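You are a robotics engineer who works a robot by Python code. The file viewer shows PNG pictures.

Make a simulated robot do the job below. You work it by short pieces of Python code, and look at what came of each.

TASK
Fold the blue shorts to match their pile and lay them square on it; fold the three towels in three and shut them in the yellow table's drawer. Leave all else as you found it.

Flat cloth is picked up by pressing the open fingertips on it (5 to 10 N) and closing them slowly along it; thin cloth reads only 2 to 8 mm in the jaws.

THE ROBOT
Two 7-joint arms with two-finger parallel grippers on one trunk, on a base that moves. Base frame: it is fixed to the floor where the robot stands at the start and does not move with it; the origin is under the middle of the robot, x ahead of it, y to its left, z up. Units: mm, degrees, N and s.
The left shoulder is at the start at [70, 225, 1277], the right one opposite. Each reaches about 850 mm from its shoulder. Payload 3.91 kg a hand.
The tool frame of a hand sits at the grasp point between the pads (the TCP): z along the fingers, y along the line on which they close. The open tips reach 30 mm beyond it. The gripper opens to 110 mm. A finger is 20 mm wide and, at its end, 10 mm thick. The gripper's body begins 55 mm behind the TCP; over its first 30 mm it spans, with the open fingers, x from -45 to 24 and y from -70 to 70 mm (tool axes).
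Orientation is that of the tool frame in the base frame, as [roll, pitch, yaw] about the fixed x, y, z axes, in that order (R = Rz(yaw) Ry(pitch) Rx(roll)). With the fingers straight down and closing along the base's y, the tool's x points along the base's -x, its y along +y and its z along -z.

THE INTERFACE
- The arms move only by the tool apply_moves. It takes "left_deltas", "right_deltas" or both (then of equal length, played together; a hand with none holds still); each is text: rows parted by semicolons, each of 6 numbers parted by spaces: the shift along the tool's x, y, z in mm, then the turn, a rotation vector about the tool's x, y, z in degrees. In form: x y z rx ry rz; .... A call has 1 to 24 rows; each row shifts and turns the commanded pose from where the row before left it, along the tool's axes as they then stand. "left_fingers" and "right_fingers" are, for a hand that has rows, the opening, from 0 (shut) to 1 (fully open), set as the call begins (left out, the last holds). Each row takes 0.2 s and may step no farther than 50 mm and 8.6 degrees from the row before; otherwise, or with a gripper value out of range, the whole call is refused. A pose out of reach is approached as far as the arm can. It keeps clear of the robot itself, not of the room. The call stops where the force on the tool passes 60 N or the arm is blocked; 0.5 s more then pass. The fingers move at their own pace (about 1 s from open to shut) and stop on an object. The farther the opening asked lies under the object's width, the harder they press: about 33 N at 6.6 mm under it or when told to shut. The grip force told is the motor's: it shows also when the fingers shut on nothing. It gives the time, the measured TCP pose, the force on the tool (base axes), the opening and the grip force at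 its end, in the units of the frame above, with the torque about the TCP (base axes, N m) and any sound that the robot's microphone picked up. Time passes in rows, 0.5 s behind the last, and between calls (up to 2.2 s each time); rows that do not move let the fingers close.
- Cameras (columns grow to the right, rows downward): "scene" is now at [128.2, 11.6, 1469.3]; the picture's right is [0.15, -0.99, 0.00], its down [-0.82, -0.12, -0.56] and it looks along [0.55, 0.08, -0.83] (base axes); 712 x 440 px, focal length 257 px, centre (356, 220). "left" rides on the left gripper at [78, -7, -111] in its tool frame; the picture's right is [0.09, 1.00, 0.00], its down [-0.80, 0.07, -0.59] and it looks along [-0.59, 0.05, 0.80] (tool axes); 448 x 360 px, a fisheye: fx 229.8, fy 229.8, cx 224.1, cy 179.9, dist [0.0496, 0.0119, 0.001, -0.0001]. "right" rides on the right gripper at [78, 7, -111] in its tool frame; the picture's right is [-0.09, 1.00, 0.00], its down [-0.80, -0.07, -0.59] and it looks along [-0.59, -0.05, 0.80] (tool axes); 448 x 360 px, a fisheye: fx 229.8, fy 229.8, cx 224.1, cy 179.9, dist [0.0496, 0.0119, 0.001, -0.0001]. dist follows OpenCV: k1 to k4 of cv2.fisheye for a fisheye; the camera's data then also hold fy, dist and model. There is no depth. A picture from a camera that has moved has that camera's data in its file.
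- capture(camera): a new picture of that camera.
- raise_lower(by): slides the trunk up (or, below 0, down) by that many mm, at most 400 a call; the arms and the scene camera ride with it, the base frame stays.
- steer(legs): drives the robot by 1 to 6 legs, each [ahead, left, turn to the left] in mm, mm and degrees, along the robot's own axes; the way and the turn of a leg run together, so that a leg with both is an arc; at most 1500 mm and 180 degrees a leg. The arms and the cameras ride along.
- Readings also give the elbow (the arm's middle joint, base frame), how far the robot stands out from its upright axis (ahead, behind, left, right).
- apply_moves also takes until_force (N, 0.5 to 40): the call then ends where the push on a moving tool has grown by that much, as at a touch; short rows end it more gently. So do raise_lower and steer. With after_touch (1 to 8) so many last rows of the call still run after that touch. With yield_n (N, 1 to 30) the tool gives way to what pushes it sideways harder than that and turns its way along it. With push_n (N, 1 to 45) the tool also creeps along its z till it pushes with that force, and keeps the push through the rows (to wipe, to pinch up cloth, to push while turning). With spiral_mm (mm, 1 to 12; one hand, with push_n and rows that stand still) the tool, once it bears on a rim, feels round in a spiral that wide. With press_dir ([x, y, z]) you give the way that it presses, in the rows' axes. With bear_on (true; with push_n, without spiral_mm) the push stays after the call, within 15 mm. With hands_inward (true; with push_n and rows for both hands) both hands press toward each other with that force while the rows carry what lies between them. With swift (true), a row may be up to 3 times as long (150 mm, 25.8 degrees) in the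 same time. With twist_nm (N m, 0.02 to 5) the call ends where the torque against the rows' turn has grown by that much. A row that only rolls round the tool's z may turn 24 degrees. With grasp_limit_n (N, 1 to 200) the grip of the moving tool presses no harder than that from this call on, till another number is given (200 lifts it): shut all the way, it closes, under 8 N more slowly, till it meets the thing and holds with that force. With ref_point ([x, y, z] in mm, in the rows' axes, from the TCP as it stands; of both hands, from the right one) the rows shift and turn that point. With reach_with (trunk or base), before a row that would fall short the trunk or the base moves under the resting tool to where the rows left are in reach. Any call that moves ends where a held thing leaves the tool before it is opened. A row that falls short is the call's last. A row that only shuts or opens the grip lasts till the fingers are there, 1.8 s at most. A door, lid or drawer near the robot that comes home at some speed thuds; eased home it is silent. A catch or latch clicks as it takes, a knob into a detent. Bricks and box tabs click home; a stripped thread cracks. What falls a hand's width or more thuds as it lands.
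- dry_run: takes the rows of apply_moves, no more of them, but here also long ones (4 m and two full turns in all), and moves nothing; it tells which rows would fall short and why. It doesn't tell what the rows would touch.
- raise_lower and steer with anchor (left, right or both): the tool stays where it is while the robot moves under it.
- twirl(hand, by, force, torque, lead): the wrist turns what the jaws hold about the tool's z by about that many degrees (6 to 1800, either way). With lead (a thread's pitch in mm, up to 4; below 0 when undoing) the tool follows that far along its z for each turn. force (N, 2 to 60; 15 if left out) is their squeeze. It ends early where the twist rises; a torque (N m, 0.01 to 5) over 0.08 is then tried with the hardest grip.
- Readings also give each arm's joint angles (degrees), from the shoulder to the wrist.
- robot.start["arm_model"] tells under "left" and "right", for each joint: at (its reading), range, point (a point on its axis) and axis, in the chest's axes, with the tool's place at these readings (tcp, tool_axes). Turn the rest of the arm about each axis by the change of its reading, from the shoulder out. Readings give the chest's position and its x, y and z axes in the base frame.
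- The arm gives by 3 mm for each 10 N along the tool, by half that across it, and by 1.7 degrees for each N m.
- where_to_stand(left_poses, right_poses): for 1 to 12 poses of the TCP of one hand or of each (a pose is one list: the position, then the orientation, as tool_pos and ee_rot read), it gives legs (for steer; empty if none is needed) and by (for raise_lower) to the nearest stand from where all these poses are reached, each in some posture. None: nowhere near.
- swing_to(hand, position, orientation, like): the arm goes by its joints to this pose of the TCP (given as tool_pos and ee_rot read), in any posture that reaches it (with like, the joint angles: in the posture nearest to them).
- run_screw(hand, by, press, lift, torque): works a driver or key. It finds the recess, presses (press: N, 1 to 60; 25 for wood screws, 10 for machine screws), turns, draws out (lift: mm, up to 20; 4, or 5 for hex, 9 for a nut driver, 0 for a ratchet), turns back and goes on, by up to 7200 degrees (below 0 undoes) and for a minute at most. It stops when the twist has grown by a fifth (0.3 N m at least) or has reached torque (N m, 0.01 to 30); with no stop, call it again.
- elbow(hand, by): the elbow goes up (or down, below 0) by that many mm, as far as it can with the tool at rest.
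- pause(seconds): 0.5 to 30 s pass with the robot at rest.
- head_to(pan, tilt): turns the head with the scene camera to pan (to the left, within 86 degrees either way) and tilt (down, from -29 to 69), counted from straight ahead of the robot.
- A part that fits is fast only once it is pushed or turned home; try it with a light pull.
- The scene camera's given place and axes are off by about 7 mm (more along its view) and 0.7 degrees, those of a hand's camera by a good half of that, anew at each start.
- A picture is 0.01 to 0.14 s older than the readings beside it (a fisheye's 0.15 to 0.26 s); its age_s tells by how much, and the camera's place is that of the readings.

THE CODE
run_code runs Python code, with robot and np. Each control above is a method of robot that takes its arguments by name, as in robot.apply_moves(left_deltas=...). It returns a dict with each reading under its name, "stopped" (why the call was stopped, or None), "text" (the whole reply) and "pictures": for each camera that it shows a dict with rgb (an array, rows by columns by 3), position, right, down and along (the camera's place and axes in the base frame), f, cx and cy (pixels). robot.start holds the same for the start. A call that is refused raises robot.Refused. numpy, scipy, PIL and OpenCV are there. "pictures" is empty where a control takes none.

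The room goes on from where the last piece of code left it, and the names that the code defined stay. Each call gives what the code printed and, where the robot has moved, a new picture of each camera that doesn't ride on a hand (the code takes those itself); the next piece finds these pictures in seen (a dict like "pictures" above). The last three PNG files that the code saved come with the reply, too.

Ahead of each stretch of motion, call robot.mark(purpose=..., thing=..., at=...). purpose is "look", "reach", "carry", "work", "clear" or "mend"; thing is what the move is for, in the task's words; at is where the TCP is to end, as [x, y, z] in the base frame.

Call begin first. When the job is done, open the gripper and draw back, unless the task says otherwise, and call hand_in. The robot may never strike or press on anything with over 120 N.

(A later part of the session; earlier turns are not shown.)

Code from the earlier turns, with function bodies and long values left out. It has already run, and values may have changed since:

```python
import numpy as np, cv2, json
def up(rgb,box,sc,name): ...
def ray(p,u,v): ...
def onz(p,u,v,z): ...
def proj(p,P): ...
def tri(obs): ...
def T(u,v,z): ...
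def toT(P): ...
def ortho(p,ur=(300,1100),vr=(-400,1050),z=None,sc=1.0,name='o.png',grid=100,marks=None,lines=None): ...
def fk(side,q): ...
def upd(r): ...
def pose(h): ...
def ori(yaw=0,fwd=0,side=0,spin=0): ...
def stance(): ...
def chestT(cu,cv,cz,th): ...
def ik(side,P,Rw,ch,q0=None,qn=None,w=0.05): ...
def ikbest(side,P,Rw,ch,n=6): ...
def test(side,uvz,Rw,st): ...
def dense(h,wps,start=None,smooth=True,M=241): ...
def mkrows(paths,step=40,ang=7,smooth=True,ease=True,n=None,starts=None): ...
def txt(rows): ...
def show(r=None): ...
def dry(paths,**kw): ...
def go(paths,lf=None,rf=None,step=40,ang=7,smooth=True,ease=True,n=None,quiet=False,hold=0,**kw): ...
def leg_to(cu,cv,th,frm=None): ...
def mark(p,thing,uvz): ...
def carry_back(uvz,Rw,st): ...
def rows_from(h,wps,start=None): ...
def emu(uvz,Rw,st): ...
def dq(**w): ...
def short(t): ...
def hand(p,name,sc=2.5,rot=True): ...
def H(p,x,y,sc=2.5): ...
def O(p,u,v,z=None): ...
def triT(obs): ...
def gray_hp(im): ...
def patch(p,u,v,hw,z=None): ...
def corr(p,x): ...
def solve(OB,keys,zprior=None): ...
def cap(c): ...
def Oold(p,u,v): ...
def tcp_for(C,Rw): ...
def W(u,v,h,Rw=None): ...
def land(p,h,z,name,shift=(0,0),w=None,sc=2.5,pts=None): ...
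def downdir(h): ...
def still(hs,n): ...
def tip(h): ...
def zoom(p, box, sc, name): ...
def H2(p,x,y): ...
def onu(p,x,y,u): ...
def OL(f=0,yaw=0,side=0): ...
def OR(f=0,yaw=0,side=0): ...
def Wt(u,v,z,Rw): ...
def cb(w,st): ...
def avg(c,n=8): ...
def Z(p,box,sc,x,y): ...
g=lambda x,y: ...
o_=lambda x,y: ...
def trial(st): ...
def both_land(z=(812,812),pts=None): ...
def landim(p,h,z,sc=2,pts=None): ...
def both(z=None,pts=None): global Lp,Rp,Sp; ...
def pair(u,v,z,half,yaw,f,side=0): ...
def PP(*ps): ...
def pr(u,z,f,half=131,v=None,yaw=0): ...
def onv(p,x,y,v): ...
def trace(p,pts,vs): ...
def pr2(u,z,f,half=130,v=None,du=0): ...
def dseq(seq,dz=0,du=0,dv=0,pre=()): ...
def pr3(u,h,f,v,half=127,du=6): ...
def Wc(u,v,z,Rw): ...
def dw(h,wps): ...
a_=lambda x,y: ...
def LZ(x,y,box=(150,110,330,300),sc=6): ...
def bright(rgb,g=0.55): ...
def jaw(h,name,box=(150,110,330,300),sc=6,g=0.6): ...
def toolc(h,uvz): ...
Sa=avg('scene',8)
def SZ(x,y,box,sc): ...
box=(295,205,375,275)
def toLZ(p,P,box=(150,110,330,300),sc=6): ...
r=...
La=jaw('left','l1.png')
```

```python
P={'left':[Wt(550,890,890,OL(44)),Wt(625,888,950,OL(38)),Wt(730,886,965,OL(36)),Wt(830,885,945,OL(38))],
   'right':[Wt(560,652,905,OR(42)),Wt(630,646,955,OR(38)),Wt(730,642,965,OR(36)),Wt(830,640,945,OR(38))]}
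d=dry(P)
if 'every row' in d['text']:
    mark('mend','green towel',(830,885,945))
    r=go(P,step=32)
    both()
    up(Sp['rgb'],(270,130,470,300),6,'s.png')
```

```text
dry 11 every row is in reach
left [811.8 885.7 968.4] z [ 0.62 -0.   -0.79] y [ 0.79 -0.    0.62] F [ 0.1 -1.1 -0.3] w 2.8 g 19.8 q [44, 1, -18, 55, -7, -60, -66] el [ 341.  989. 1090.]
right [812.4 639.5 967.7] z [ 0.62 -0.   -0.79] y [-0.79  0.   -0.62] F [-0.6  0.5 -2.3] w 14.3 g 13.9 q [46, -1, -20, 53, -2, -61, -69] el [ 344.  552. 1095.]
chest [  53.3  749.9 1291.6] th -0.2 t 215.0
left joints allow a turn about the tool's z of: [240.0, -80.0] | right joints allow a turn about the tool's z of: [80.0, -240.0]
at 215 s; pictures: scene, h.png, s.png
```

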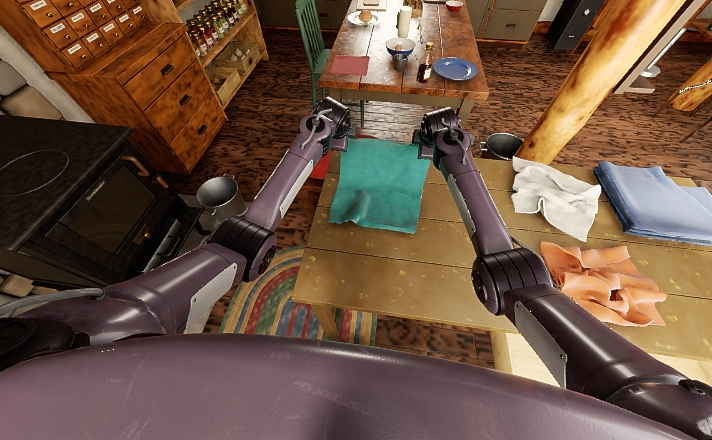

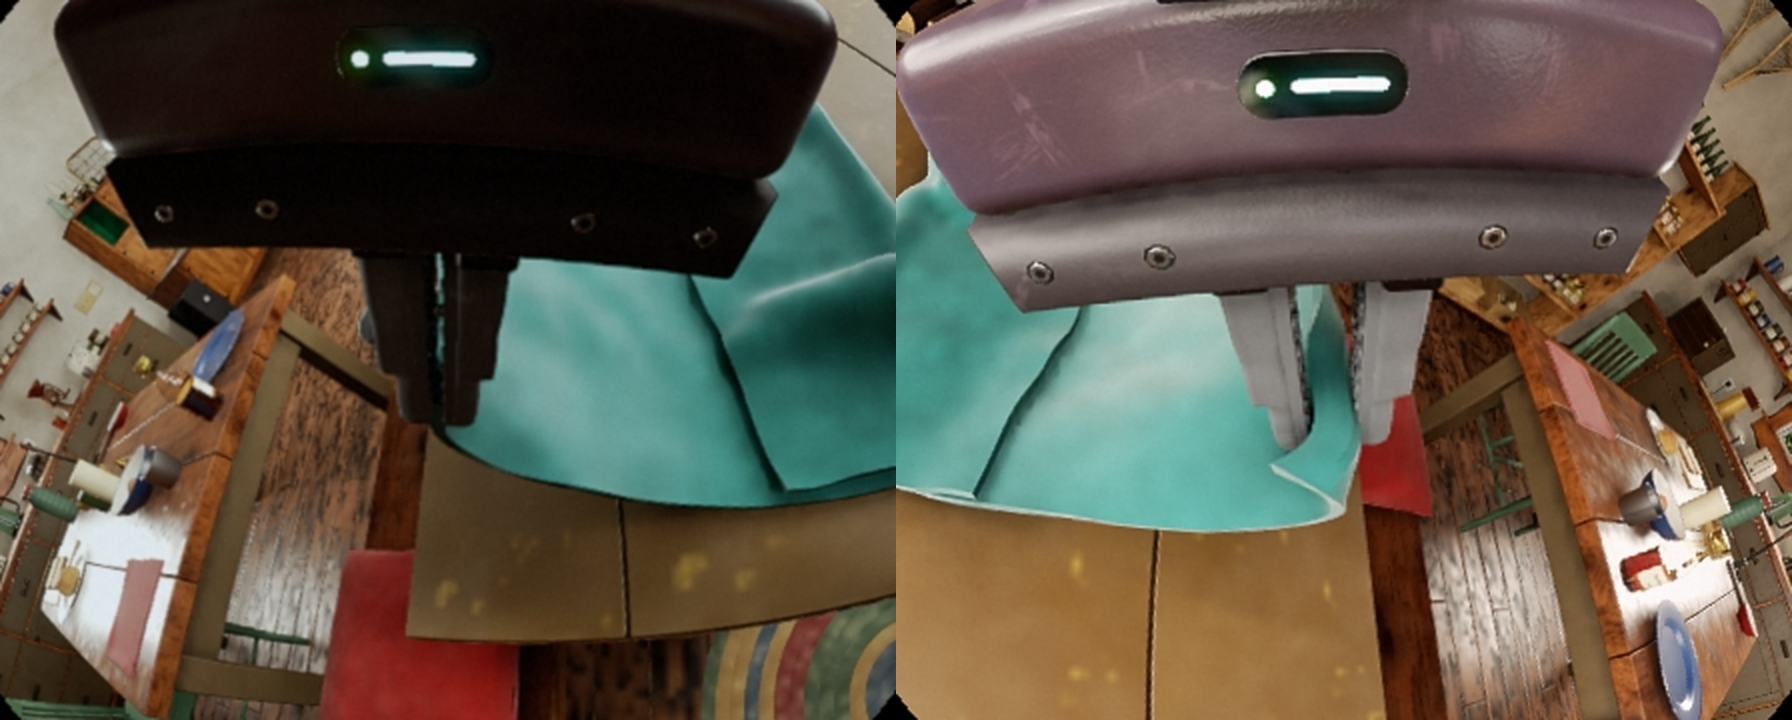

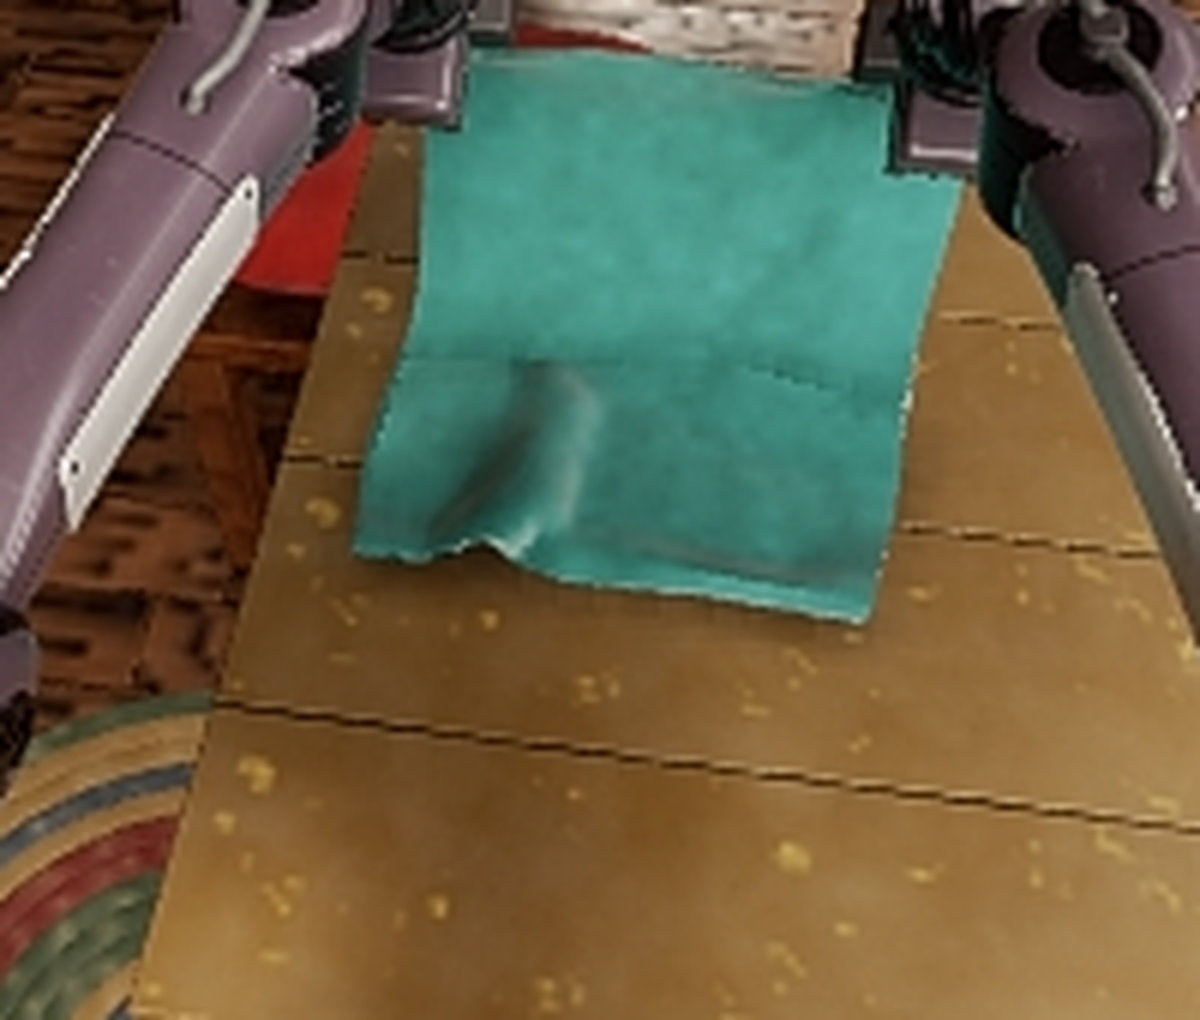

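```python
Sa=avg('scene',8)
ortho(Sa,(450,900),(550,1000),z=814,sc=2.4,name='o.png',grid=50)
```

```text
at 215 s; pictures: o.png
```

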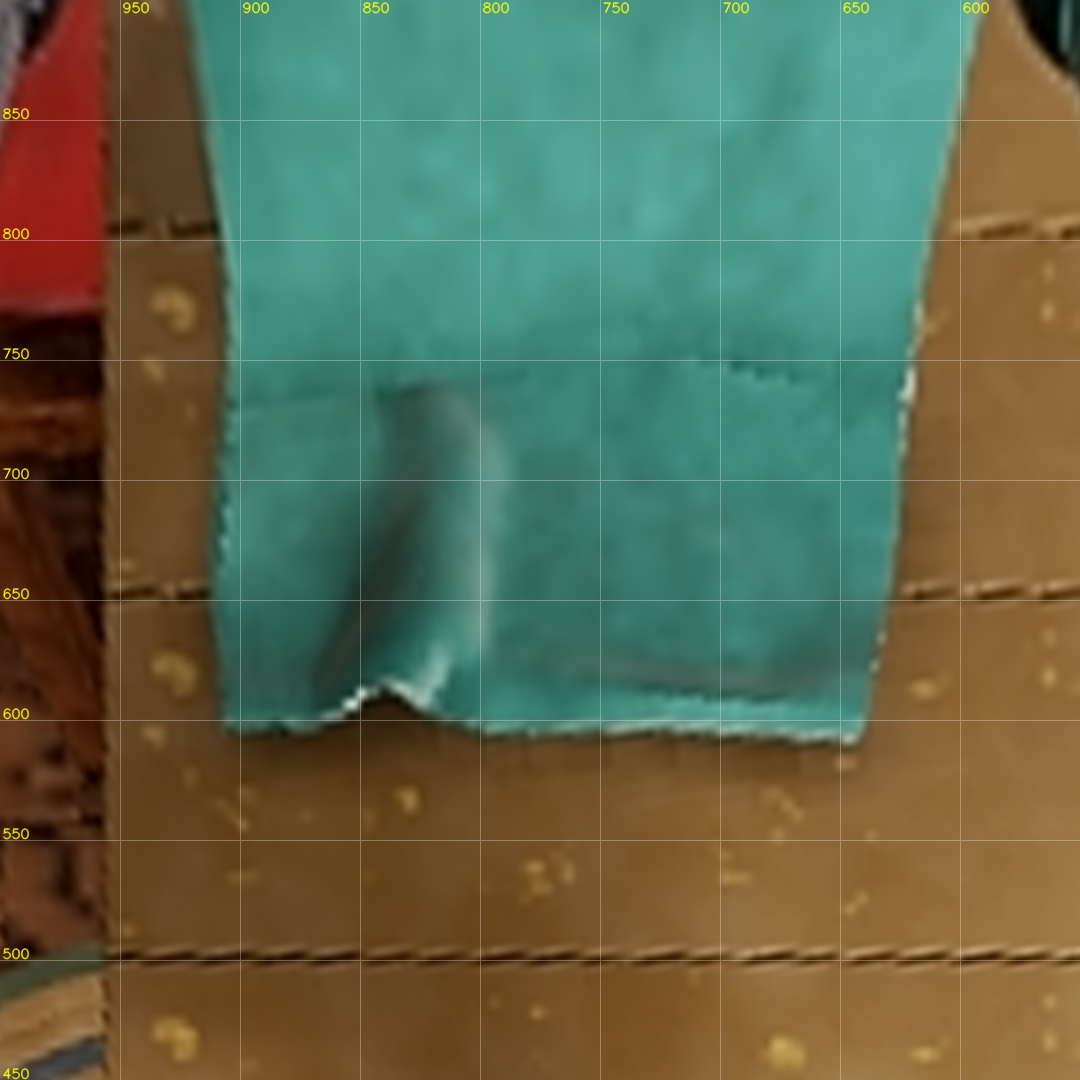

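```python
P={'left':[Wt(860,887,940,OL(42)),Wt(890,888,932,OL(46))],
   'right':[Wt(860,640,940,OR(42)),Wt(890,640,932,OR(46))]}
d=dry(P)
if 'every row' in d['text']:
    r=go(P,n=3)
    Sa=avg('scene',8)
    ortho(Sa,(500,950),(550,1000),z=814,sc=2.4,name='o.png',grid=50)
    both()
```

```text
dry 3 every row is in reach
left [868.4 888.1 952.2] z [ 0.72 -0.   -0.7 ] y [0.7  0.   0.72] F [ 0.7  0.5 -2.3] w 2.8 g 19.8 q [56, -2, -21, 30, -3, -40, -66] el [ 377.  972. 1140.]
right [869.9 641.2 952.3] z [ 0.72 -0.   -0.7 ] y [-0.7   0.   -0.72] F [-0.1 -0.4 -2.3] w 14.3 g 13.8 q [60, -6, -22, 24, 1, -38, -69] el [ 381.  576. 1155.]
chest [  53.7  749.9 1291.6] th -0.2 t 216.5
left joints allow a turn about the tool's z of: [170.0, -310.0] | right joints allow a turn about the tool's z of: [290.0, -150.0]
at 217 s; pictures: scene, o.png, h.png
```

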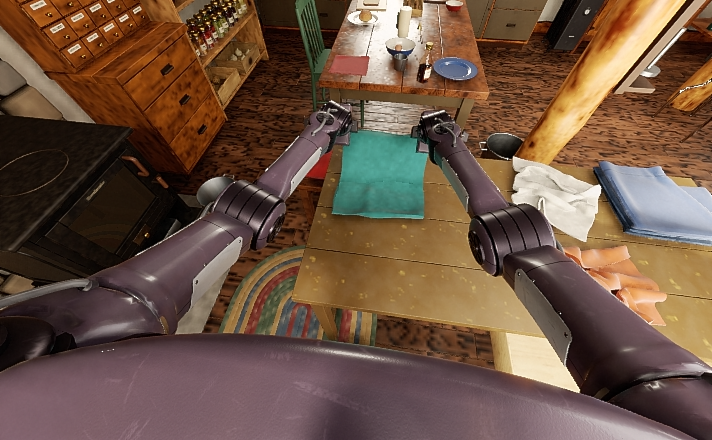

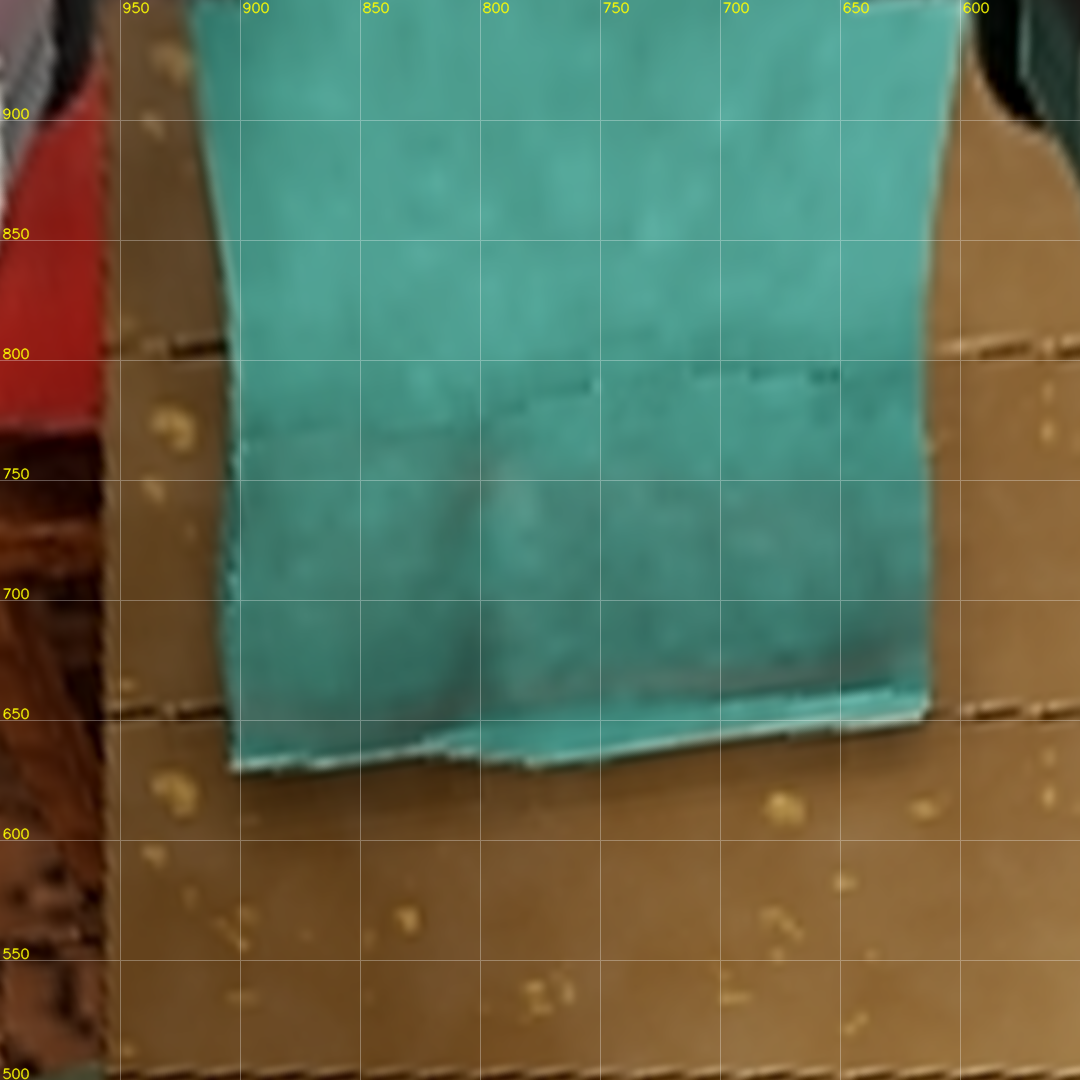

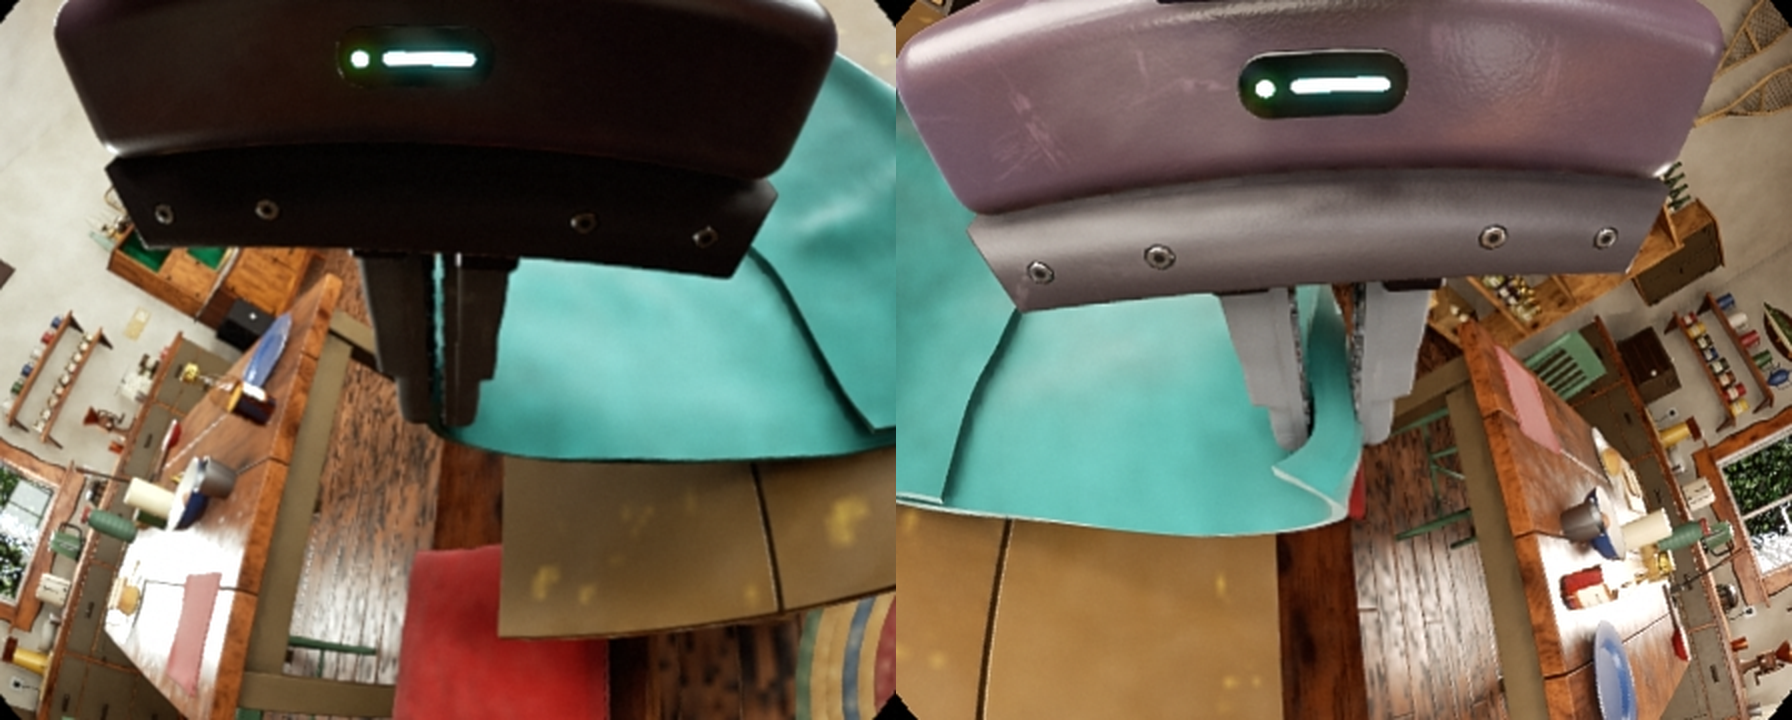

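```python
Lw=[(893,957,47),(830,957,42),(765,937,38),(715,897,37),(686,858,38),(672,830,40)]
Rw=[(884,938,46),(835,941,42),(778,924,38),(732,888,37),(705,853,38),(692,830,40)]
P={'left':[Wt(u,888,z,OL(f)) for u,z,f in Lw],'right':[Wt(u,640,z,OR(f)) for u,z,f in Rw]}
d=dry(P,step=26)
if 'every row' in d['text']:
    mark('work','green towel',(672,888,830))
    r=go(P,step=26)
    Sa=avg('scene',8)
    ortho(Sa,(500,950),(550,1000),z=818,sc=2.4,name='o.png',grid=50)
    both()
```

```text
dry 13 every row is in reach
left [652.5 886.4 853.7] z [ 0.65 -0.   -0.76] y [0.76 0.   0.65] F [-0.9  1.5 -0.9] w 2.8 g 20.3 q [12, 12, -27, 86, 4, -55, -63] el [ 197. 1044. 1005.]
right [670.5 638.3 853.4] z [ 0.64  0.   -0.77] y [-0.77  0.   -0.64] F [-0.1  0.  -0.7] w 14.3 g 13.6 q [17, 9, -30, 81, 7, -56, -66] el [ 217.  500. 1010.]
chest [  51.2  750.  1291.4] th -0.2 t 220.5
left joints allow a turn about the tool's z of: [240.0, -60.0] | right joints allow a turn about the tool's z of: [50.0, -240.0]
at 221 s; pictures: scene, o.png, h.png
```

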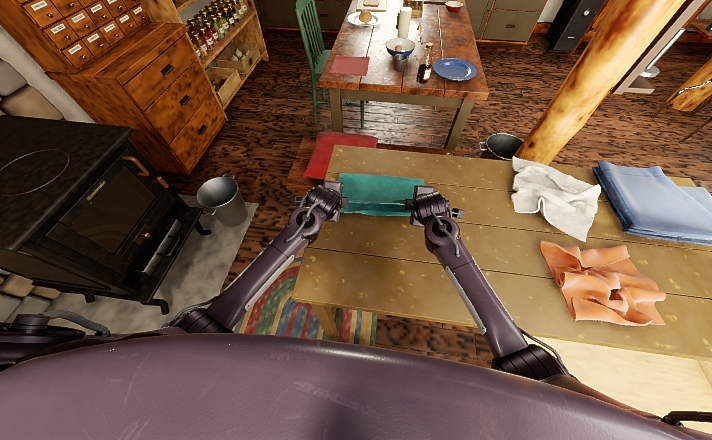

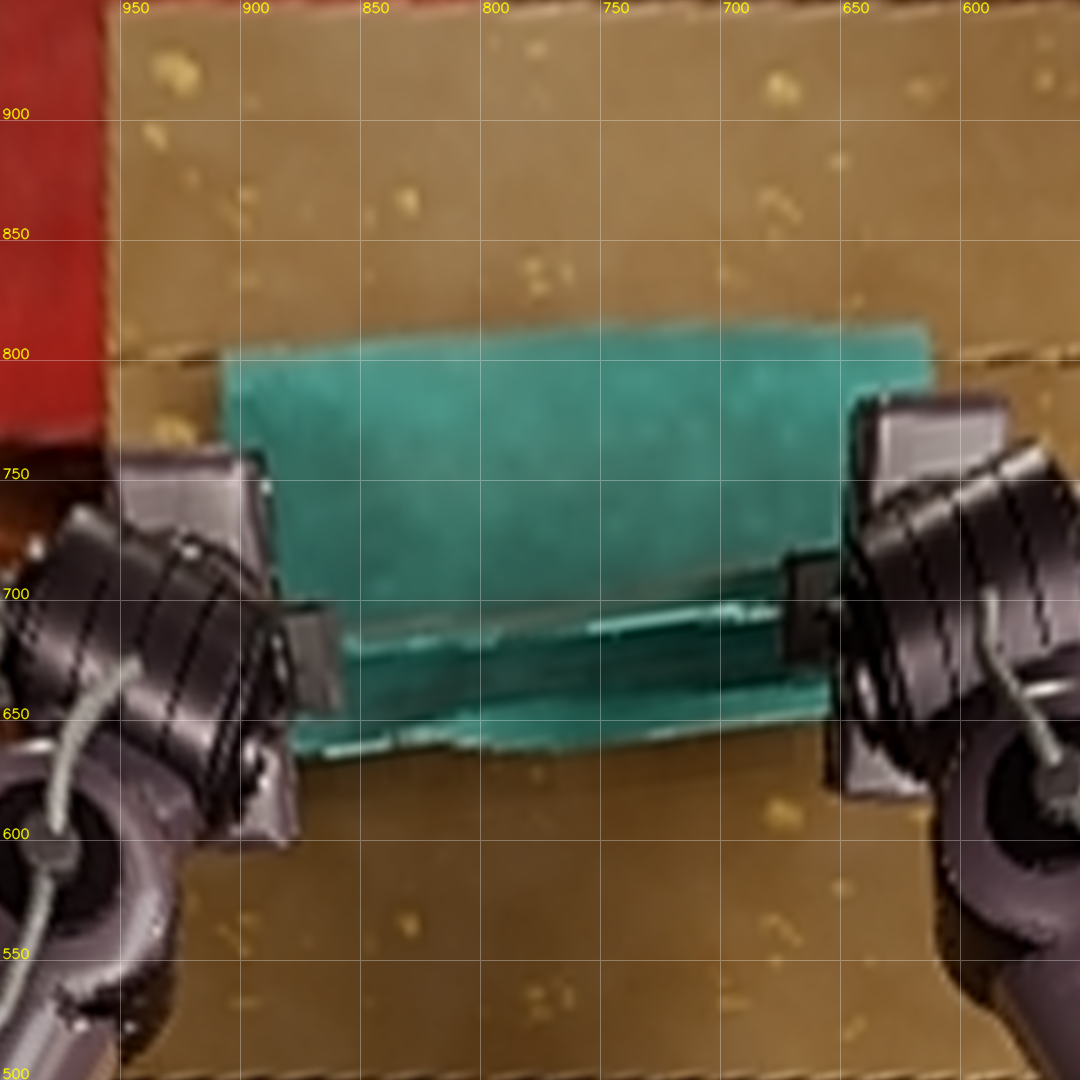

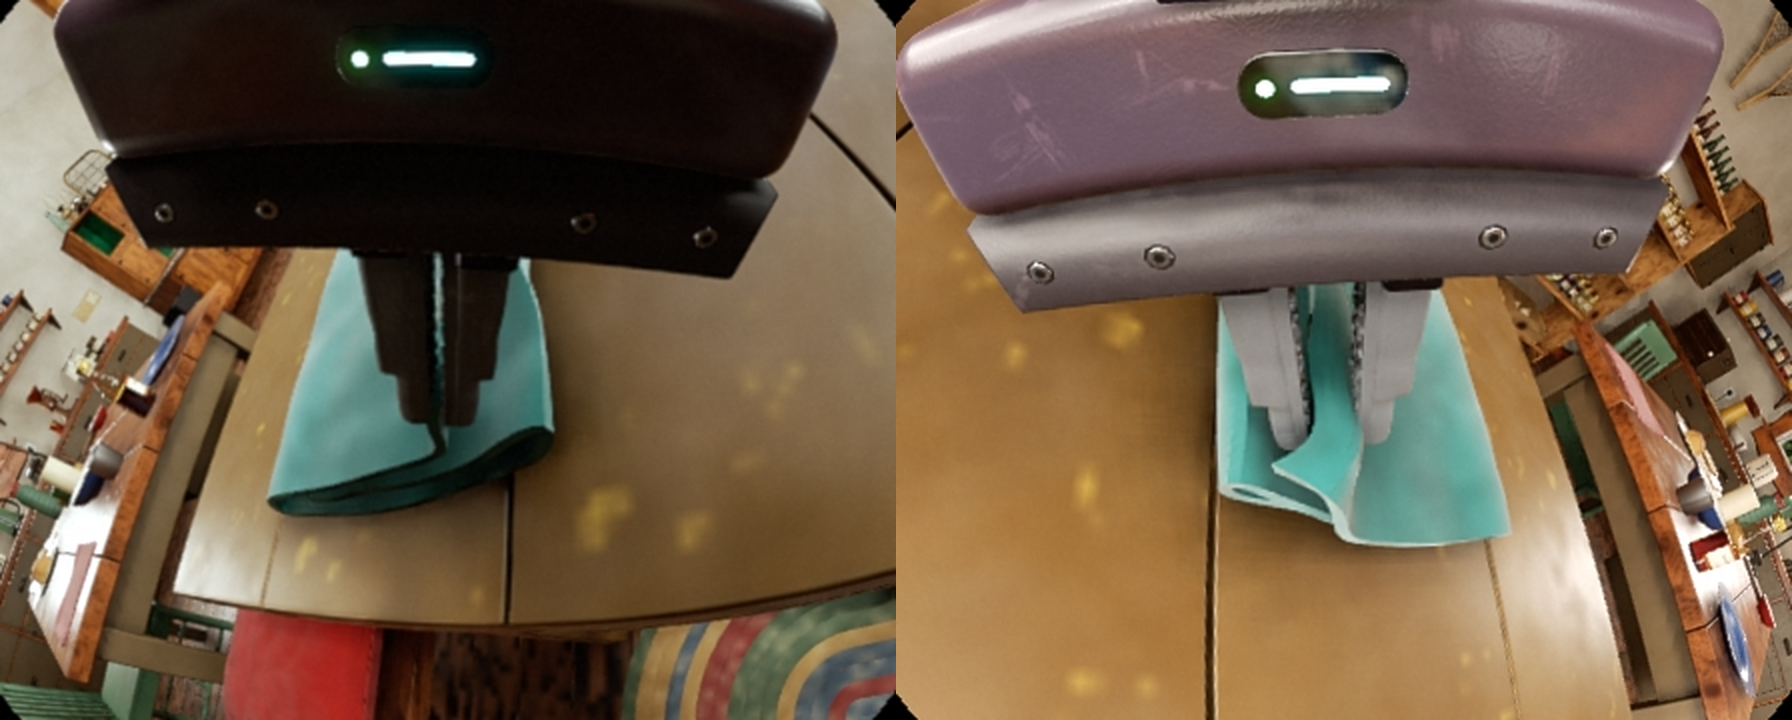

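```python
La=jaw('left','l1.png',box=(120,160,300,280),sc=8)
Ra=jaw('right','r1.png',box=(145,170,325,290),sc=8,g=0.9)
```

```text
at 221 s; pictures: l1.png, r1.png
```

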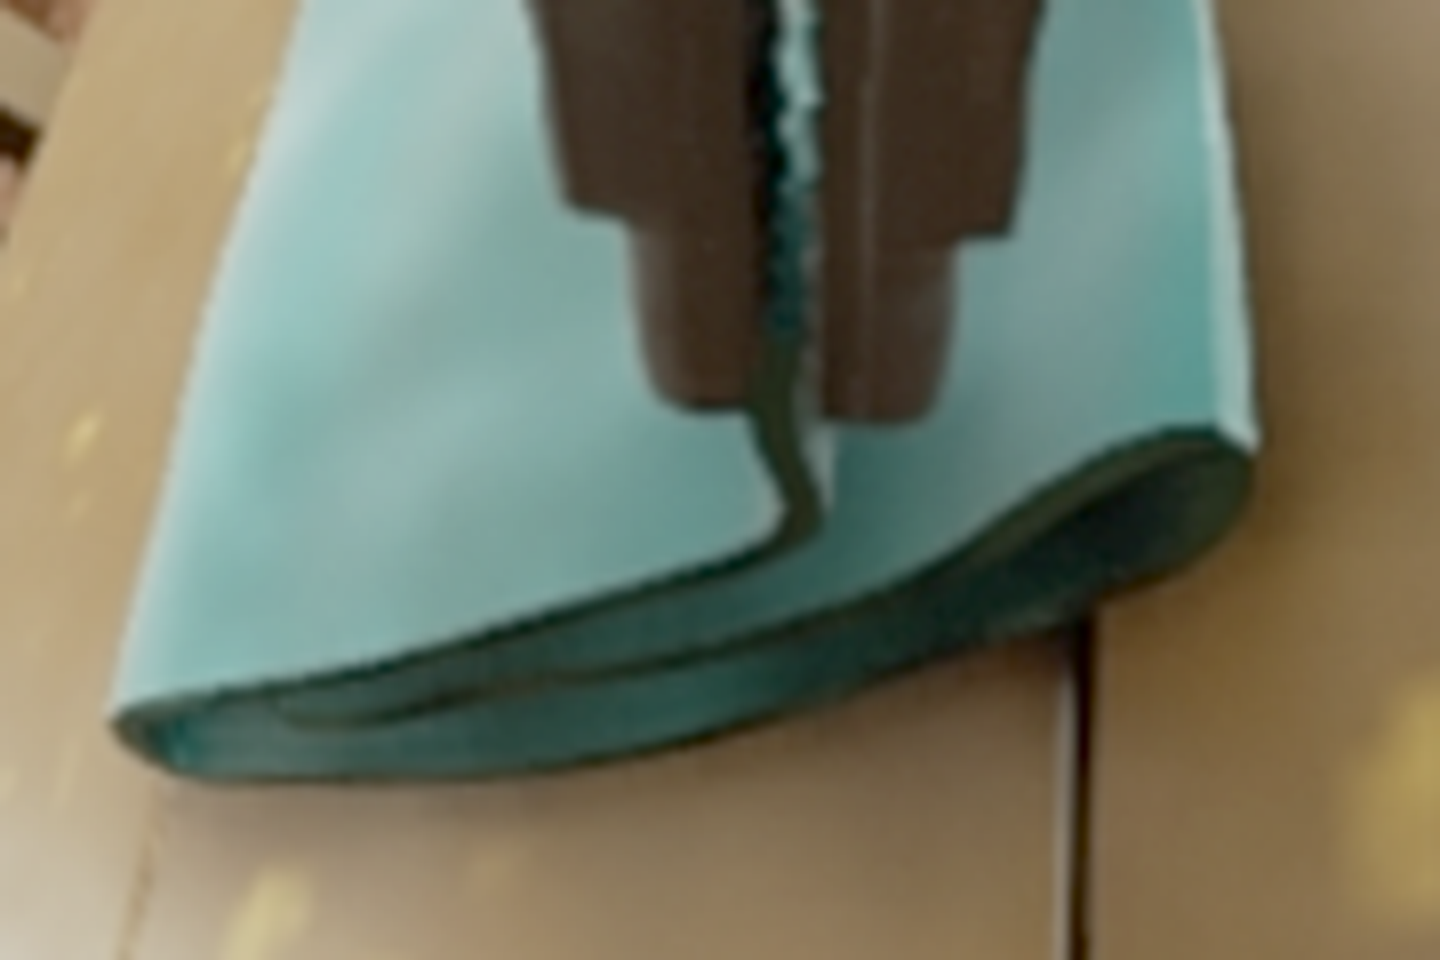

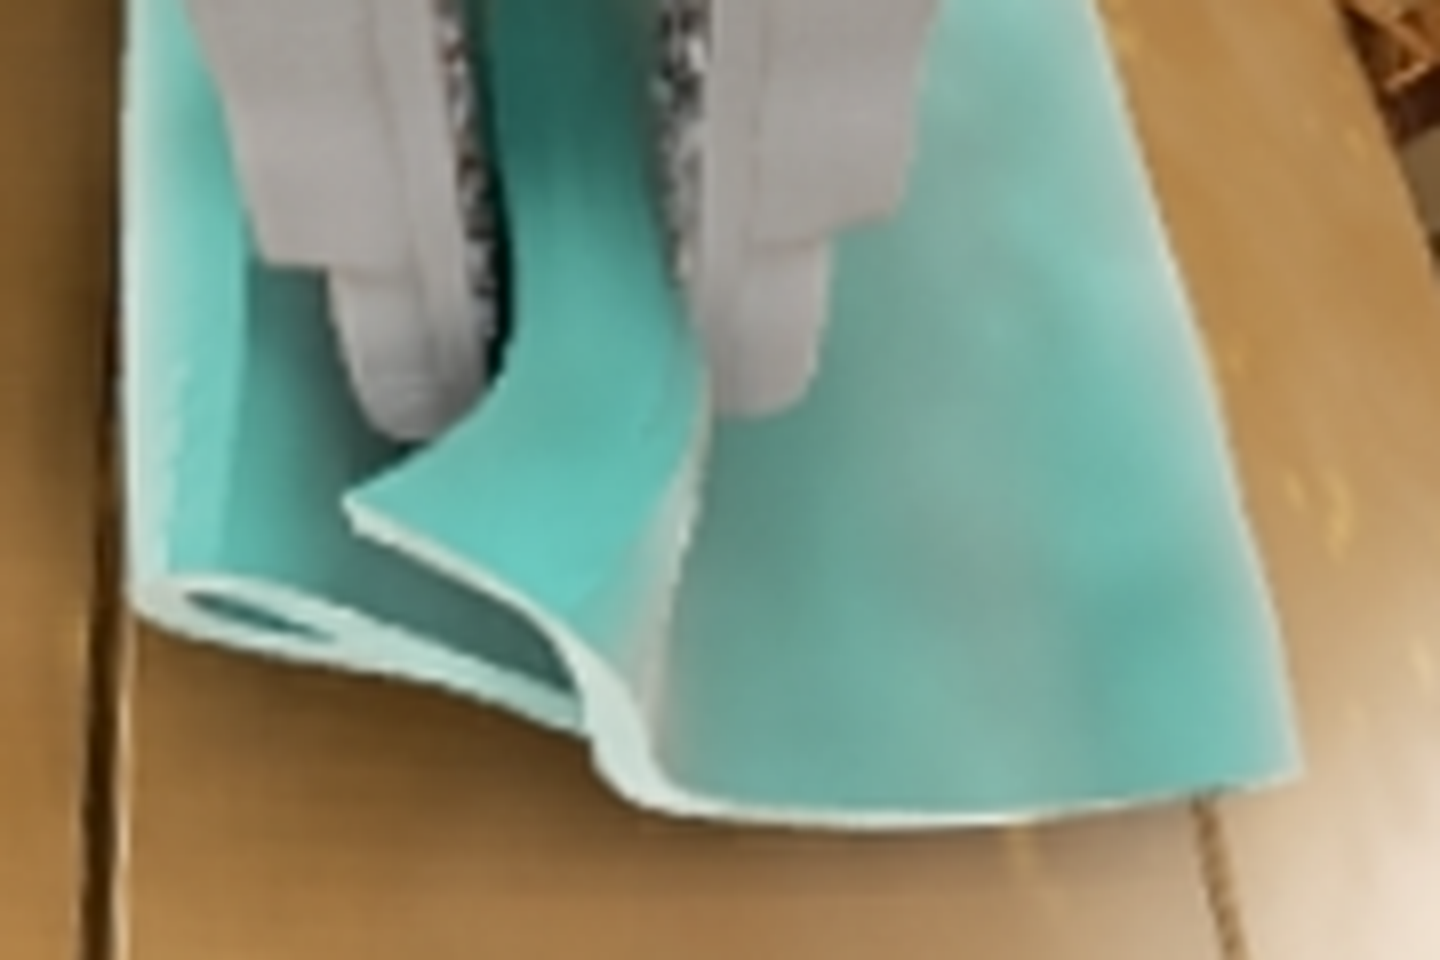

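```python
def prof(p,box,sc,pts,vs):
    for name,(x,y) in pts.items():
        px=LZ(x,y,box,sc)
        print(name.ljust(10),[tuple(np.round(onv(p,px[0],px[1],vv))[[0,2]].astype(int).tolist()) for vv in vs])
prof(La,(120,160,300,280),8,dict(nose=(1255,470),nosetop=(1200,428),bot1=(1100,600),bot2=(700,735),bot3=(300,780),far=(110,725),Aedge=(275,700),Bmid=(500,630),Bkink=(805,525),Bcorner=(782,345)),(896,900,904,908))
prof(Ra,(145,170,325,290),8,dict(nose=(135,600),bot1=(350,665),bot2=(570,725),far=(1303,775),Bflat=(900,825),Bk0=(690,805),Bk1=(610,740),Bk2=(545,620),Bcorner=(345,505)),(606,610,614,618))
```

```text
nose       [(641, 807), (637, 814), (634, 821), (630, 828)]
nosetop    [(641, 816), (638, 822), (634, 829), (630, 835)]
bot1       [(668, 790), (663, 798), (658, 805), (653, 813)]
bot2       [(735, 777), (726, 786), (717, 794), (709, 803)]
bot3       [(812, 785), (799, 793), (786, 801), (773, 809)]
far        [(823, 813), (809, 819), (796, 826), (782, 833)]
Aedge      [(783, 810), (771, 816), (760, 823), (749, 830)]
Bmid       [(731, 814), (723, 820), (714, 827), (706, 834)]
Bkink      [(682, 819), (676, 825), (670, 831), (664, 838)]
Bcorner    [(662, 845), (657, 850), (652, 855), (648, 860)]
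nose       [(641, 834), (646, 824), (651, 815), (655, 805)]
bot1       [(660, 830), (667, 820), (673, 811), (679, 801)]
bot2       [(684, 826), (692, 816), (701, 806), (709, 796)]
far        [(778, 838), (795, 829), (812, 819), (829, 810)]
Bflat      [(739, 811), (753, 799), (767, 788), (780, 776)]
Bk0        [(711, 810), (722, 799), (733, 787), (744, 775)]
Bk1        [(689, 824), (698, 814), (707, 803), (716, 793)]
Bk2        [(667, 844), (674, 836), (681, 827), (688, 819)]
Bcorner    [(645, 854), (650, 846), (655, 839), (659, 831)]
at 221 s; pictures: none, as the robot has not moved
```

```python
P={'left':[Wt(666,887,842,OL(33)),Wt(652,885,848,OL(23)),Wt(645,884,842,OL(14))],
   'right':[Wt(686,639,842,OR(33)),Wt(671,638,848,OR(23)),Wt(664,637,842,OR(14))]}
d=dry(P,step=26)
if 'every row' in d['text']:
    mark('reach','green towel',(645,884,815))
    r=go(P,lf=46/110,rf=46/110,n=5)
    Sa=avg('scene',8)
    ortho(Sa,(500,950),(550,1000),z=820,sc=2.0,name='o.png',grid=50)
    La=jaw('left','l1.png',box=(110,150,320,290),sc=6)
    Ra=jaw('right','r1.png',box=(130,150,340,290),sc=6,g=0.9)
```

```text
dry 5 every row is in reach
left [637.3 884.6 871.8] z [ 0.24 -0.   -0.97] y [0.97 0.   0.24] F [-0.2  1.1 -0.3] w 46.0 g 0.2 q [20, -1, -11, 80, -10, -86, -69] el [ 240.  979. 1016.]
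right [656.4 637.6 872. ] z [ 0.24  0.   -0.97] y [-0.97 -0.   -0.24] F [ 0.8 -1.3  0. ] w 46.2 g 0.0 q [25, -2, -15, 74, -7, -84, -69] el [ 261.  552. 1027.]
chest [  51.6  749.9 1291.4] th -0.2 t 222.1
left joints allow a turn about the tool's z of: [240.0, -120.0] | right joints allow a turn about the tool's z of: [100.0, -240.0]
at 222 s; pictures: scene, o.png, l1.png, r1.png
```

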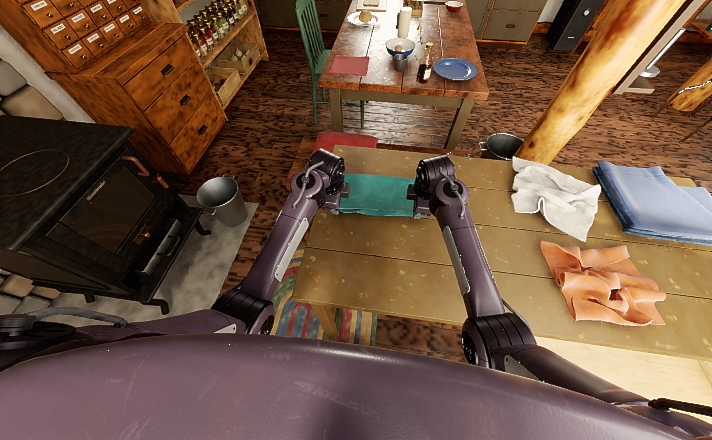

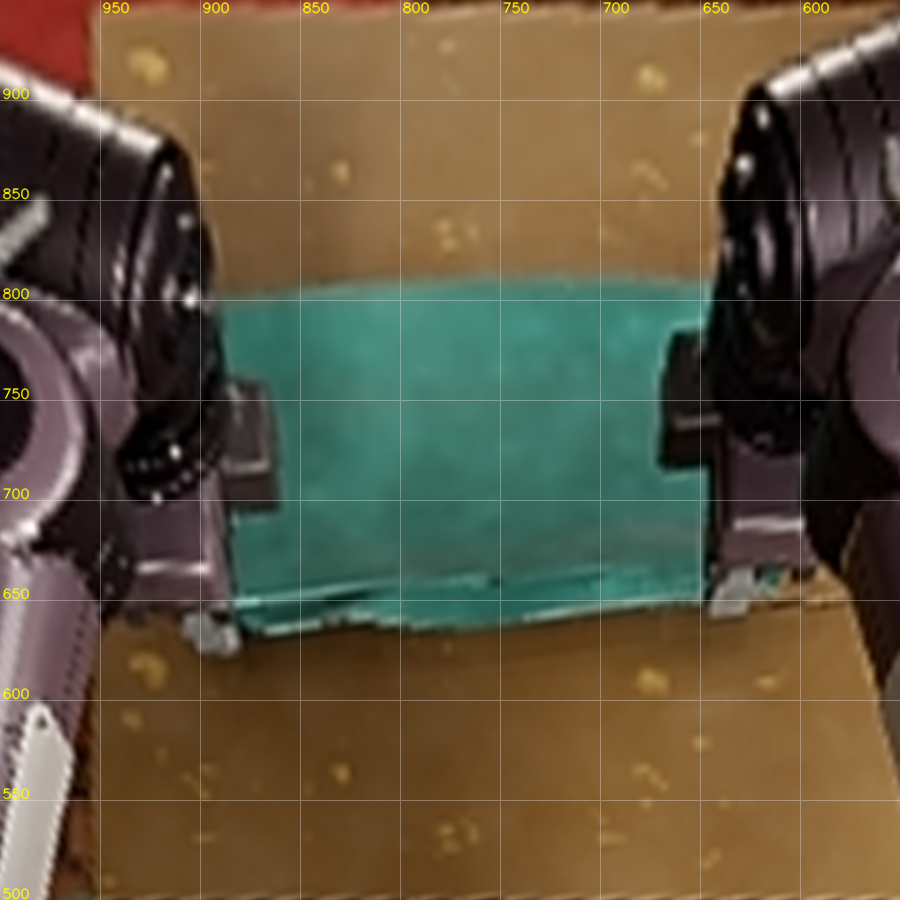

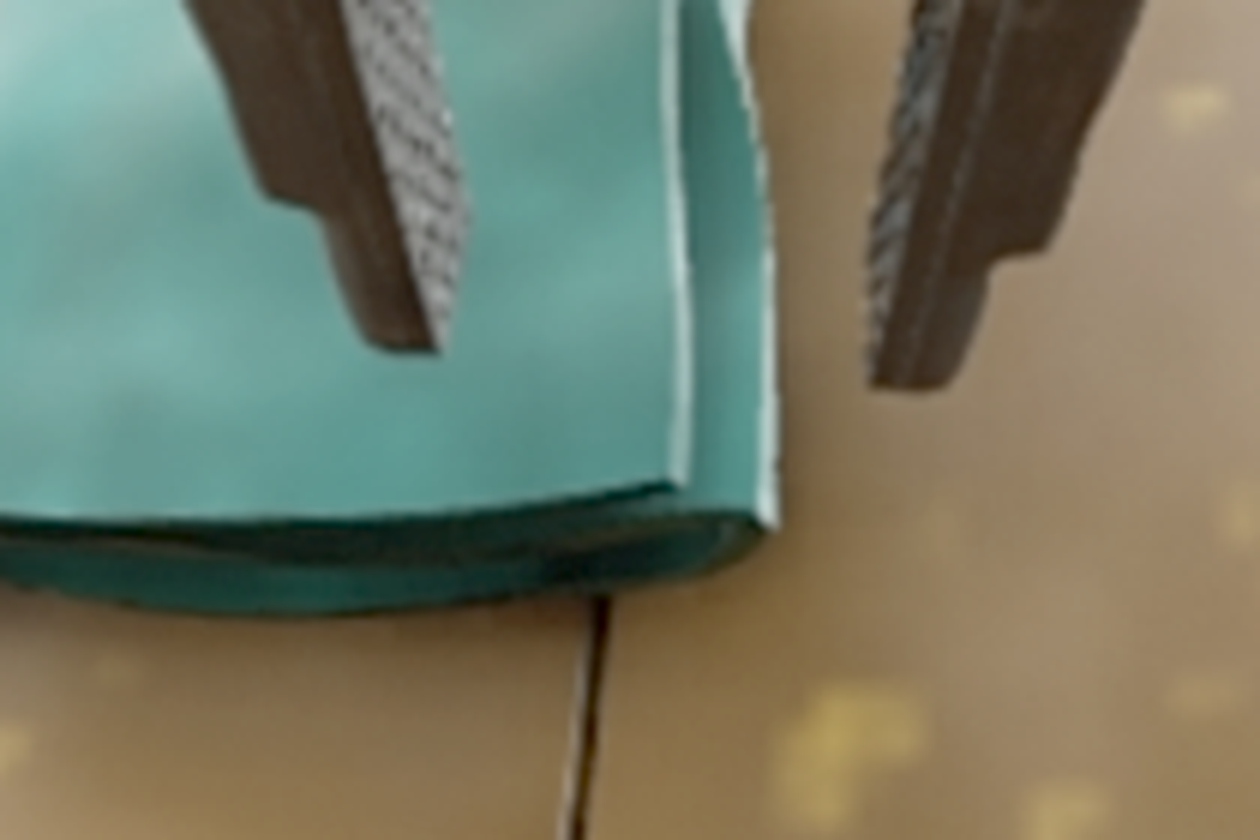

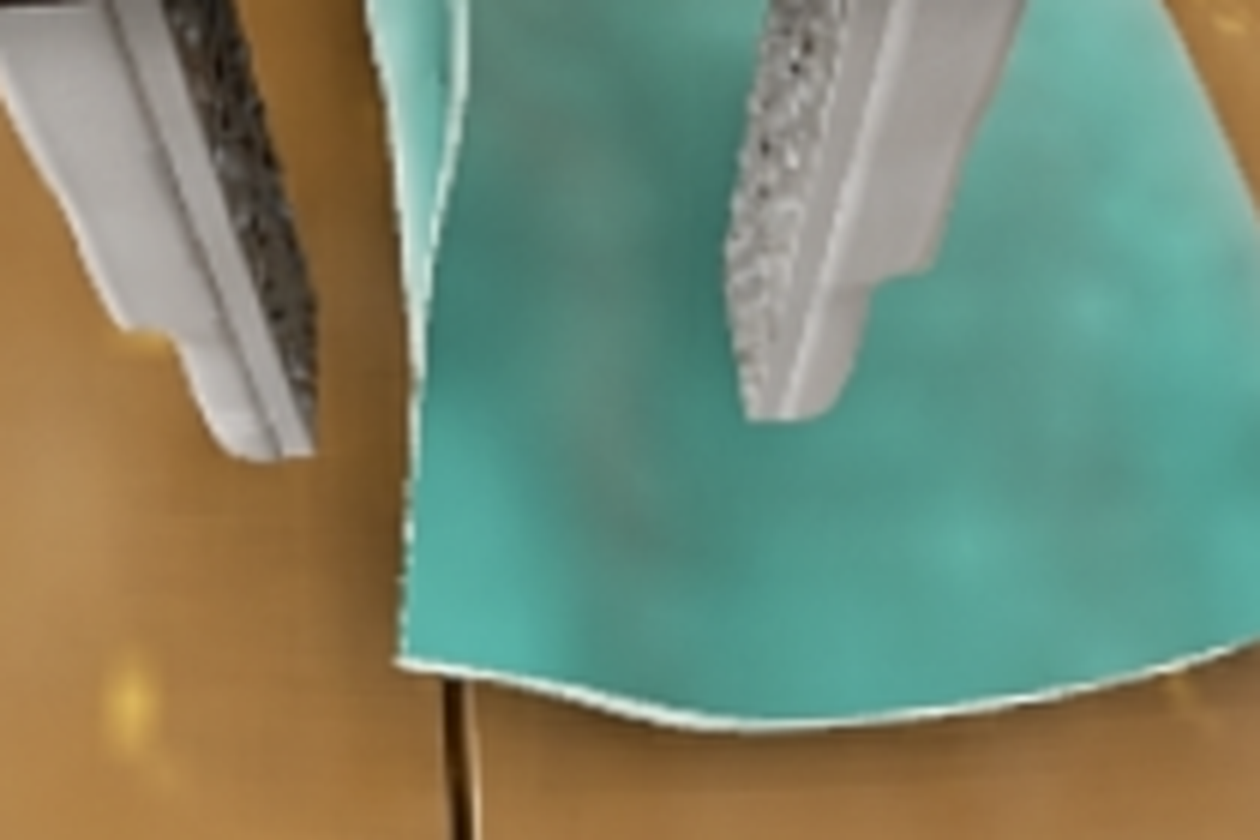

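```python
def profz(p,box,sc,pts,zs):
    for name,(x,y) in pts.items():
        px=LZ(x,y,box,sc)
        print(name.ljust(10),[tuple(np.round(toT(np.array(onz(p,px[0],px[1],z))))[:2].astype(int).tolist()) for z in zs])
profz(La,(110,150,320,290),6,dict(nose0=(778,525),nose1=(778,330),nose2=(765,160),B0=(688,485),B1=(690,320),B2=(680,100),bot=(600,597)),(808,818,824,830))
profz(Ra,(130,150,340,290),6,dict(B0=(397,662),B1=(412,400),B2=(440,220),B3=(468,80),nose2=(398,220),nose3=(378,80),side=(760,730)),(810,818,824,830))
```

```text
nose0      [(637, 896), (635, 900), (634, 902), (633, 905)]
nose1      [(638, 865), (636, 871), (635, 875), (634, 878)]
nose2      [(642, 834), (640, 841), (638, 846), (637, 851)]
B0         [(650, 890), (647, 894), (646, 897), (644, 900)]
B1         [(652, 863), (649, 869), (647, 872), (646, 876)]
B2         [(657, 819), (654, 828), (652, 833), (650, 838)]
bot        [(661, 906), (657, 910), (655, 912), (653, 914)]
B0         [(649, 615), (647, 613), (647, 611), (646, 609)]
B1         [(652, 654), (650, 649), (649, 646), (648, 643)]
B2         [(657, 685), (655, 679), (654, 675), (653, 671)]
B3         [(663, 715), (661, 707), (659, 702), (658, 697)]
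nose2      [(650, 685), (649, 679), (648, 675), (647, 670)]
nose3      [(647, 713), (646, 706), (645, 700), (644, 695)]
side       [(697, 605), (694, 603), (691, 602), (688, 600)]
at 222 s; pictures: none, as the robot has not moved
```

```python
P={'left':[Wt(649,883,826,OL(10)),Wt(653,882,809,OL(7))],
   'right':[Wt(664,643,826,OR(10)),Wt(667,645,809,OR(7))]}
r=go(P,n=3,quiet=True)
print(still(['left','right'],2))
r=robot.apply_moves(**still(['left','right'],5),push_n=6); upd(r); show(r)
print(tip('left'),tip('right'))
La=jaw('left','l1.png',box=(110,150,320,290),sc=5)
Ra=jaw('right','r1.png',box=(130,150,340,290),sc=5,g=0.9)
```

```text
{'left_deltas': '0.00 0.00 0.00 0.00 0.00 0.00; 0.00 0.00 0.00 0.00 0.00 0.00', 'right_deltas': '0.00 0.00 0.00 0.00 0.00 0.00; 0.00 0.00 0.00 0.00 0.00 0.00'}
left [650.6 881.9 835.6] z [ 0.13  0.01 -0.99] y [0.99 0.   0.13] F [-2.6  2.2  5.6] w 45.8 g 0.0 q [27, -3, -10, 64, -10, -84, -69] el [ 271.  971. 1033.]
right [663.5 645.1 837.3] z [ 0.13 -0.   -0.99] y [-0.99  0.   -0.13] F [-0.9 -1.   5.1] w 46.2 g 0.0 q [32, -4, -13, 59, -7, -83, -69] el [ 289.  565. 1046.]
chest [  50.2  749.9 1291.4] th -0.2 t 224.5
left joints allow a turn about the tool's z of: [240.0, -100.0] | right joints allow a turn about the tool's z of: [90.0, -240.0]
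[654.63862771 882.06999336 805.8712285 ] [667.2974268  644.99603262 807.53674029]
at 225 s; pictures: scene, l1.png, r1.png
```

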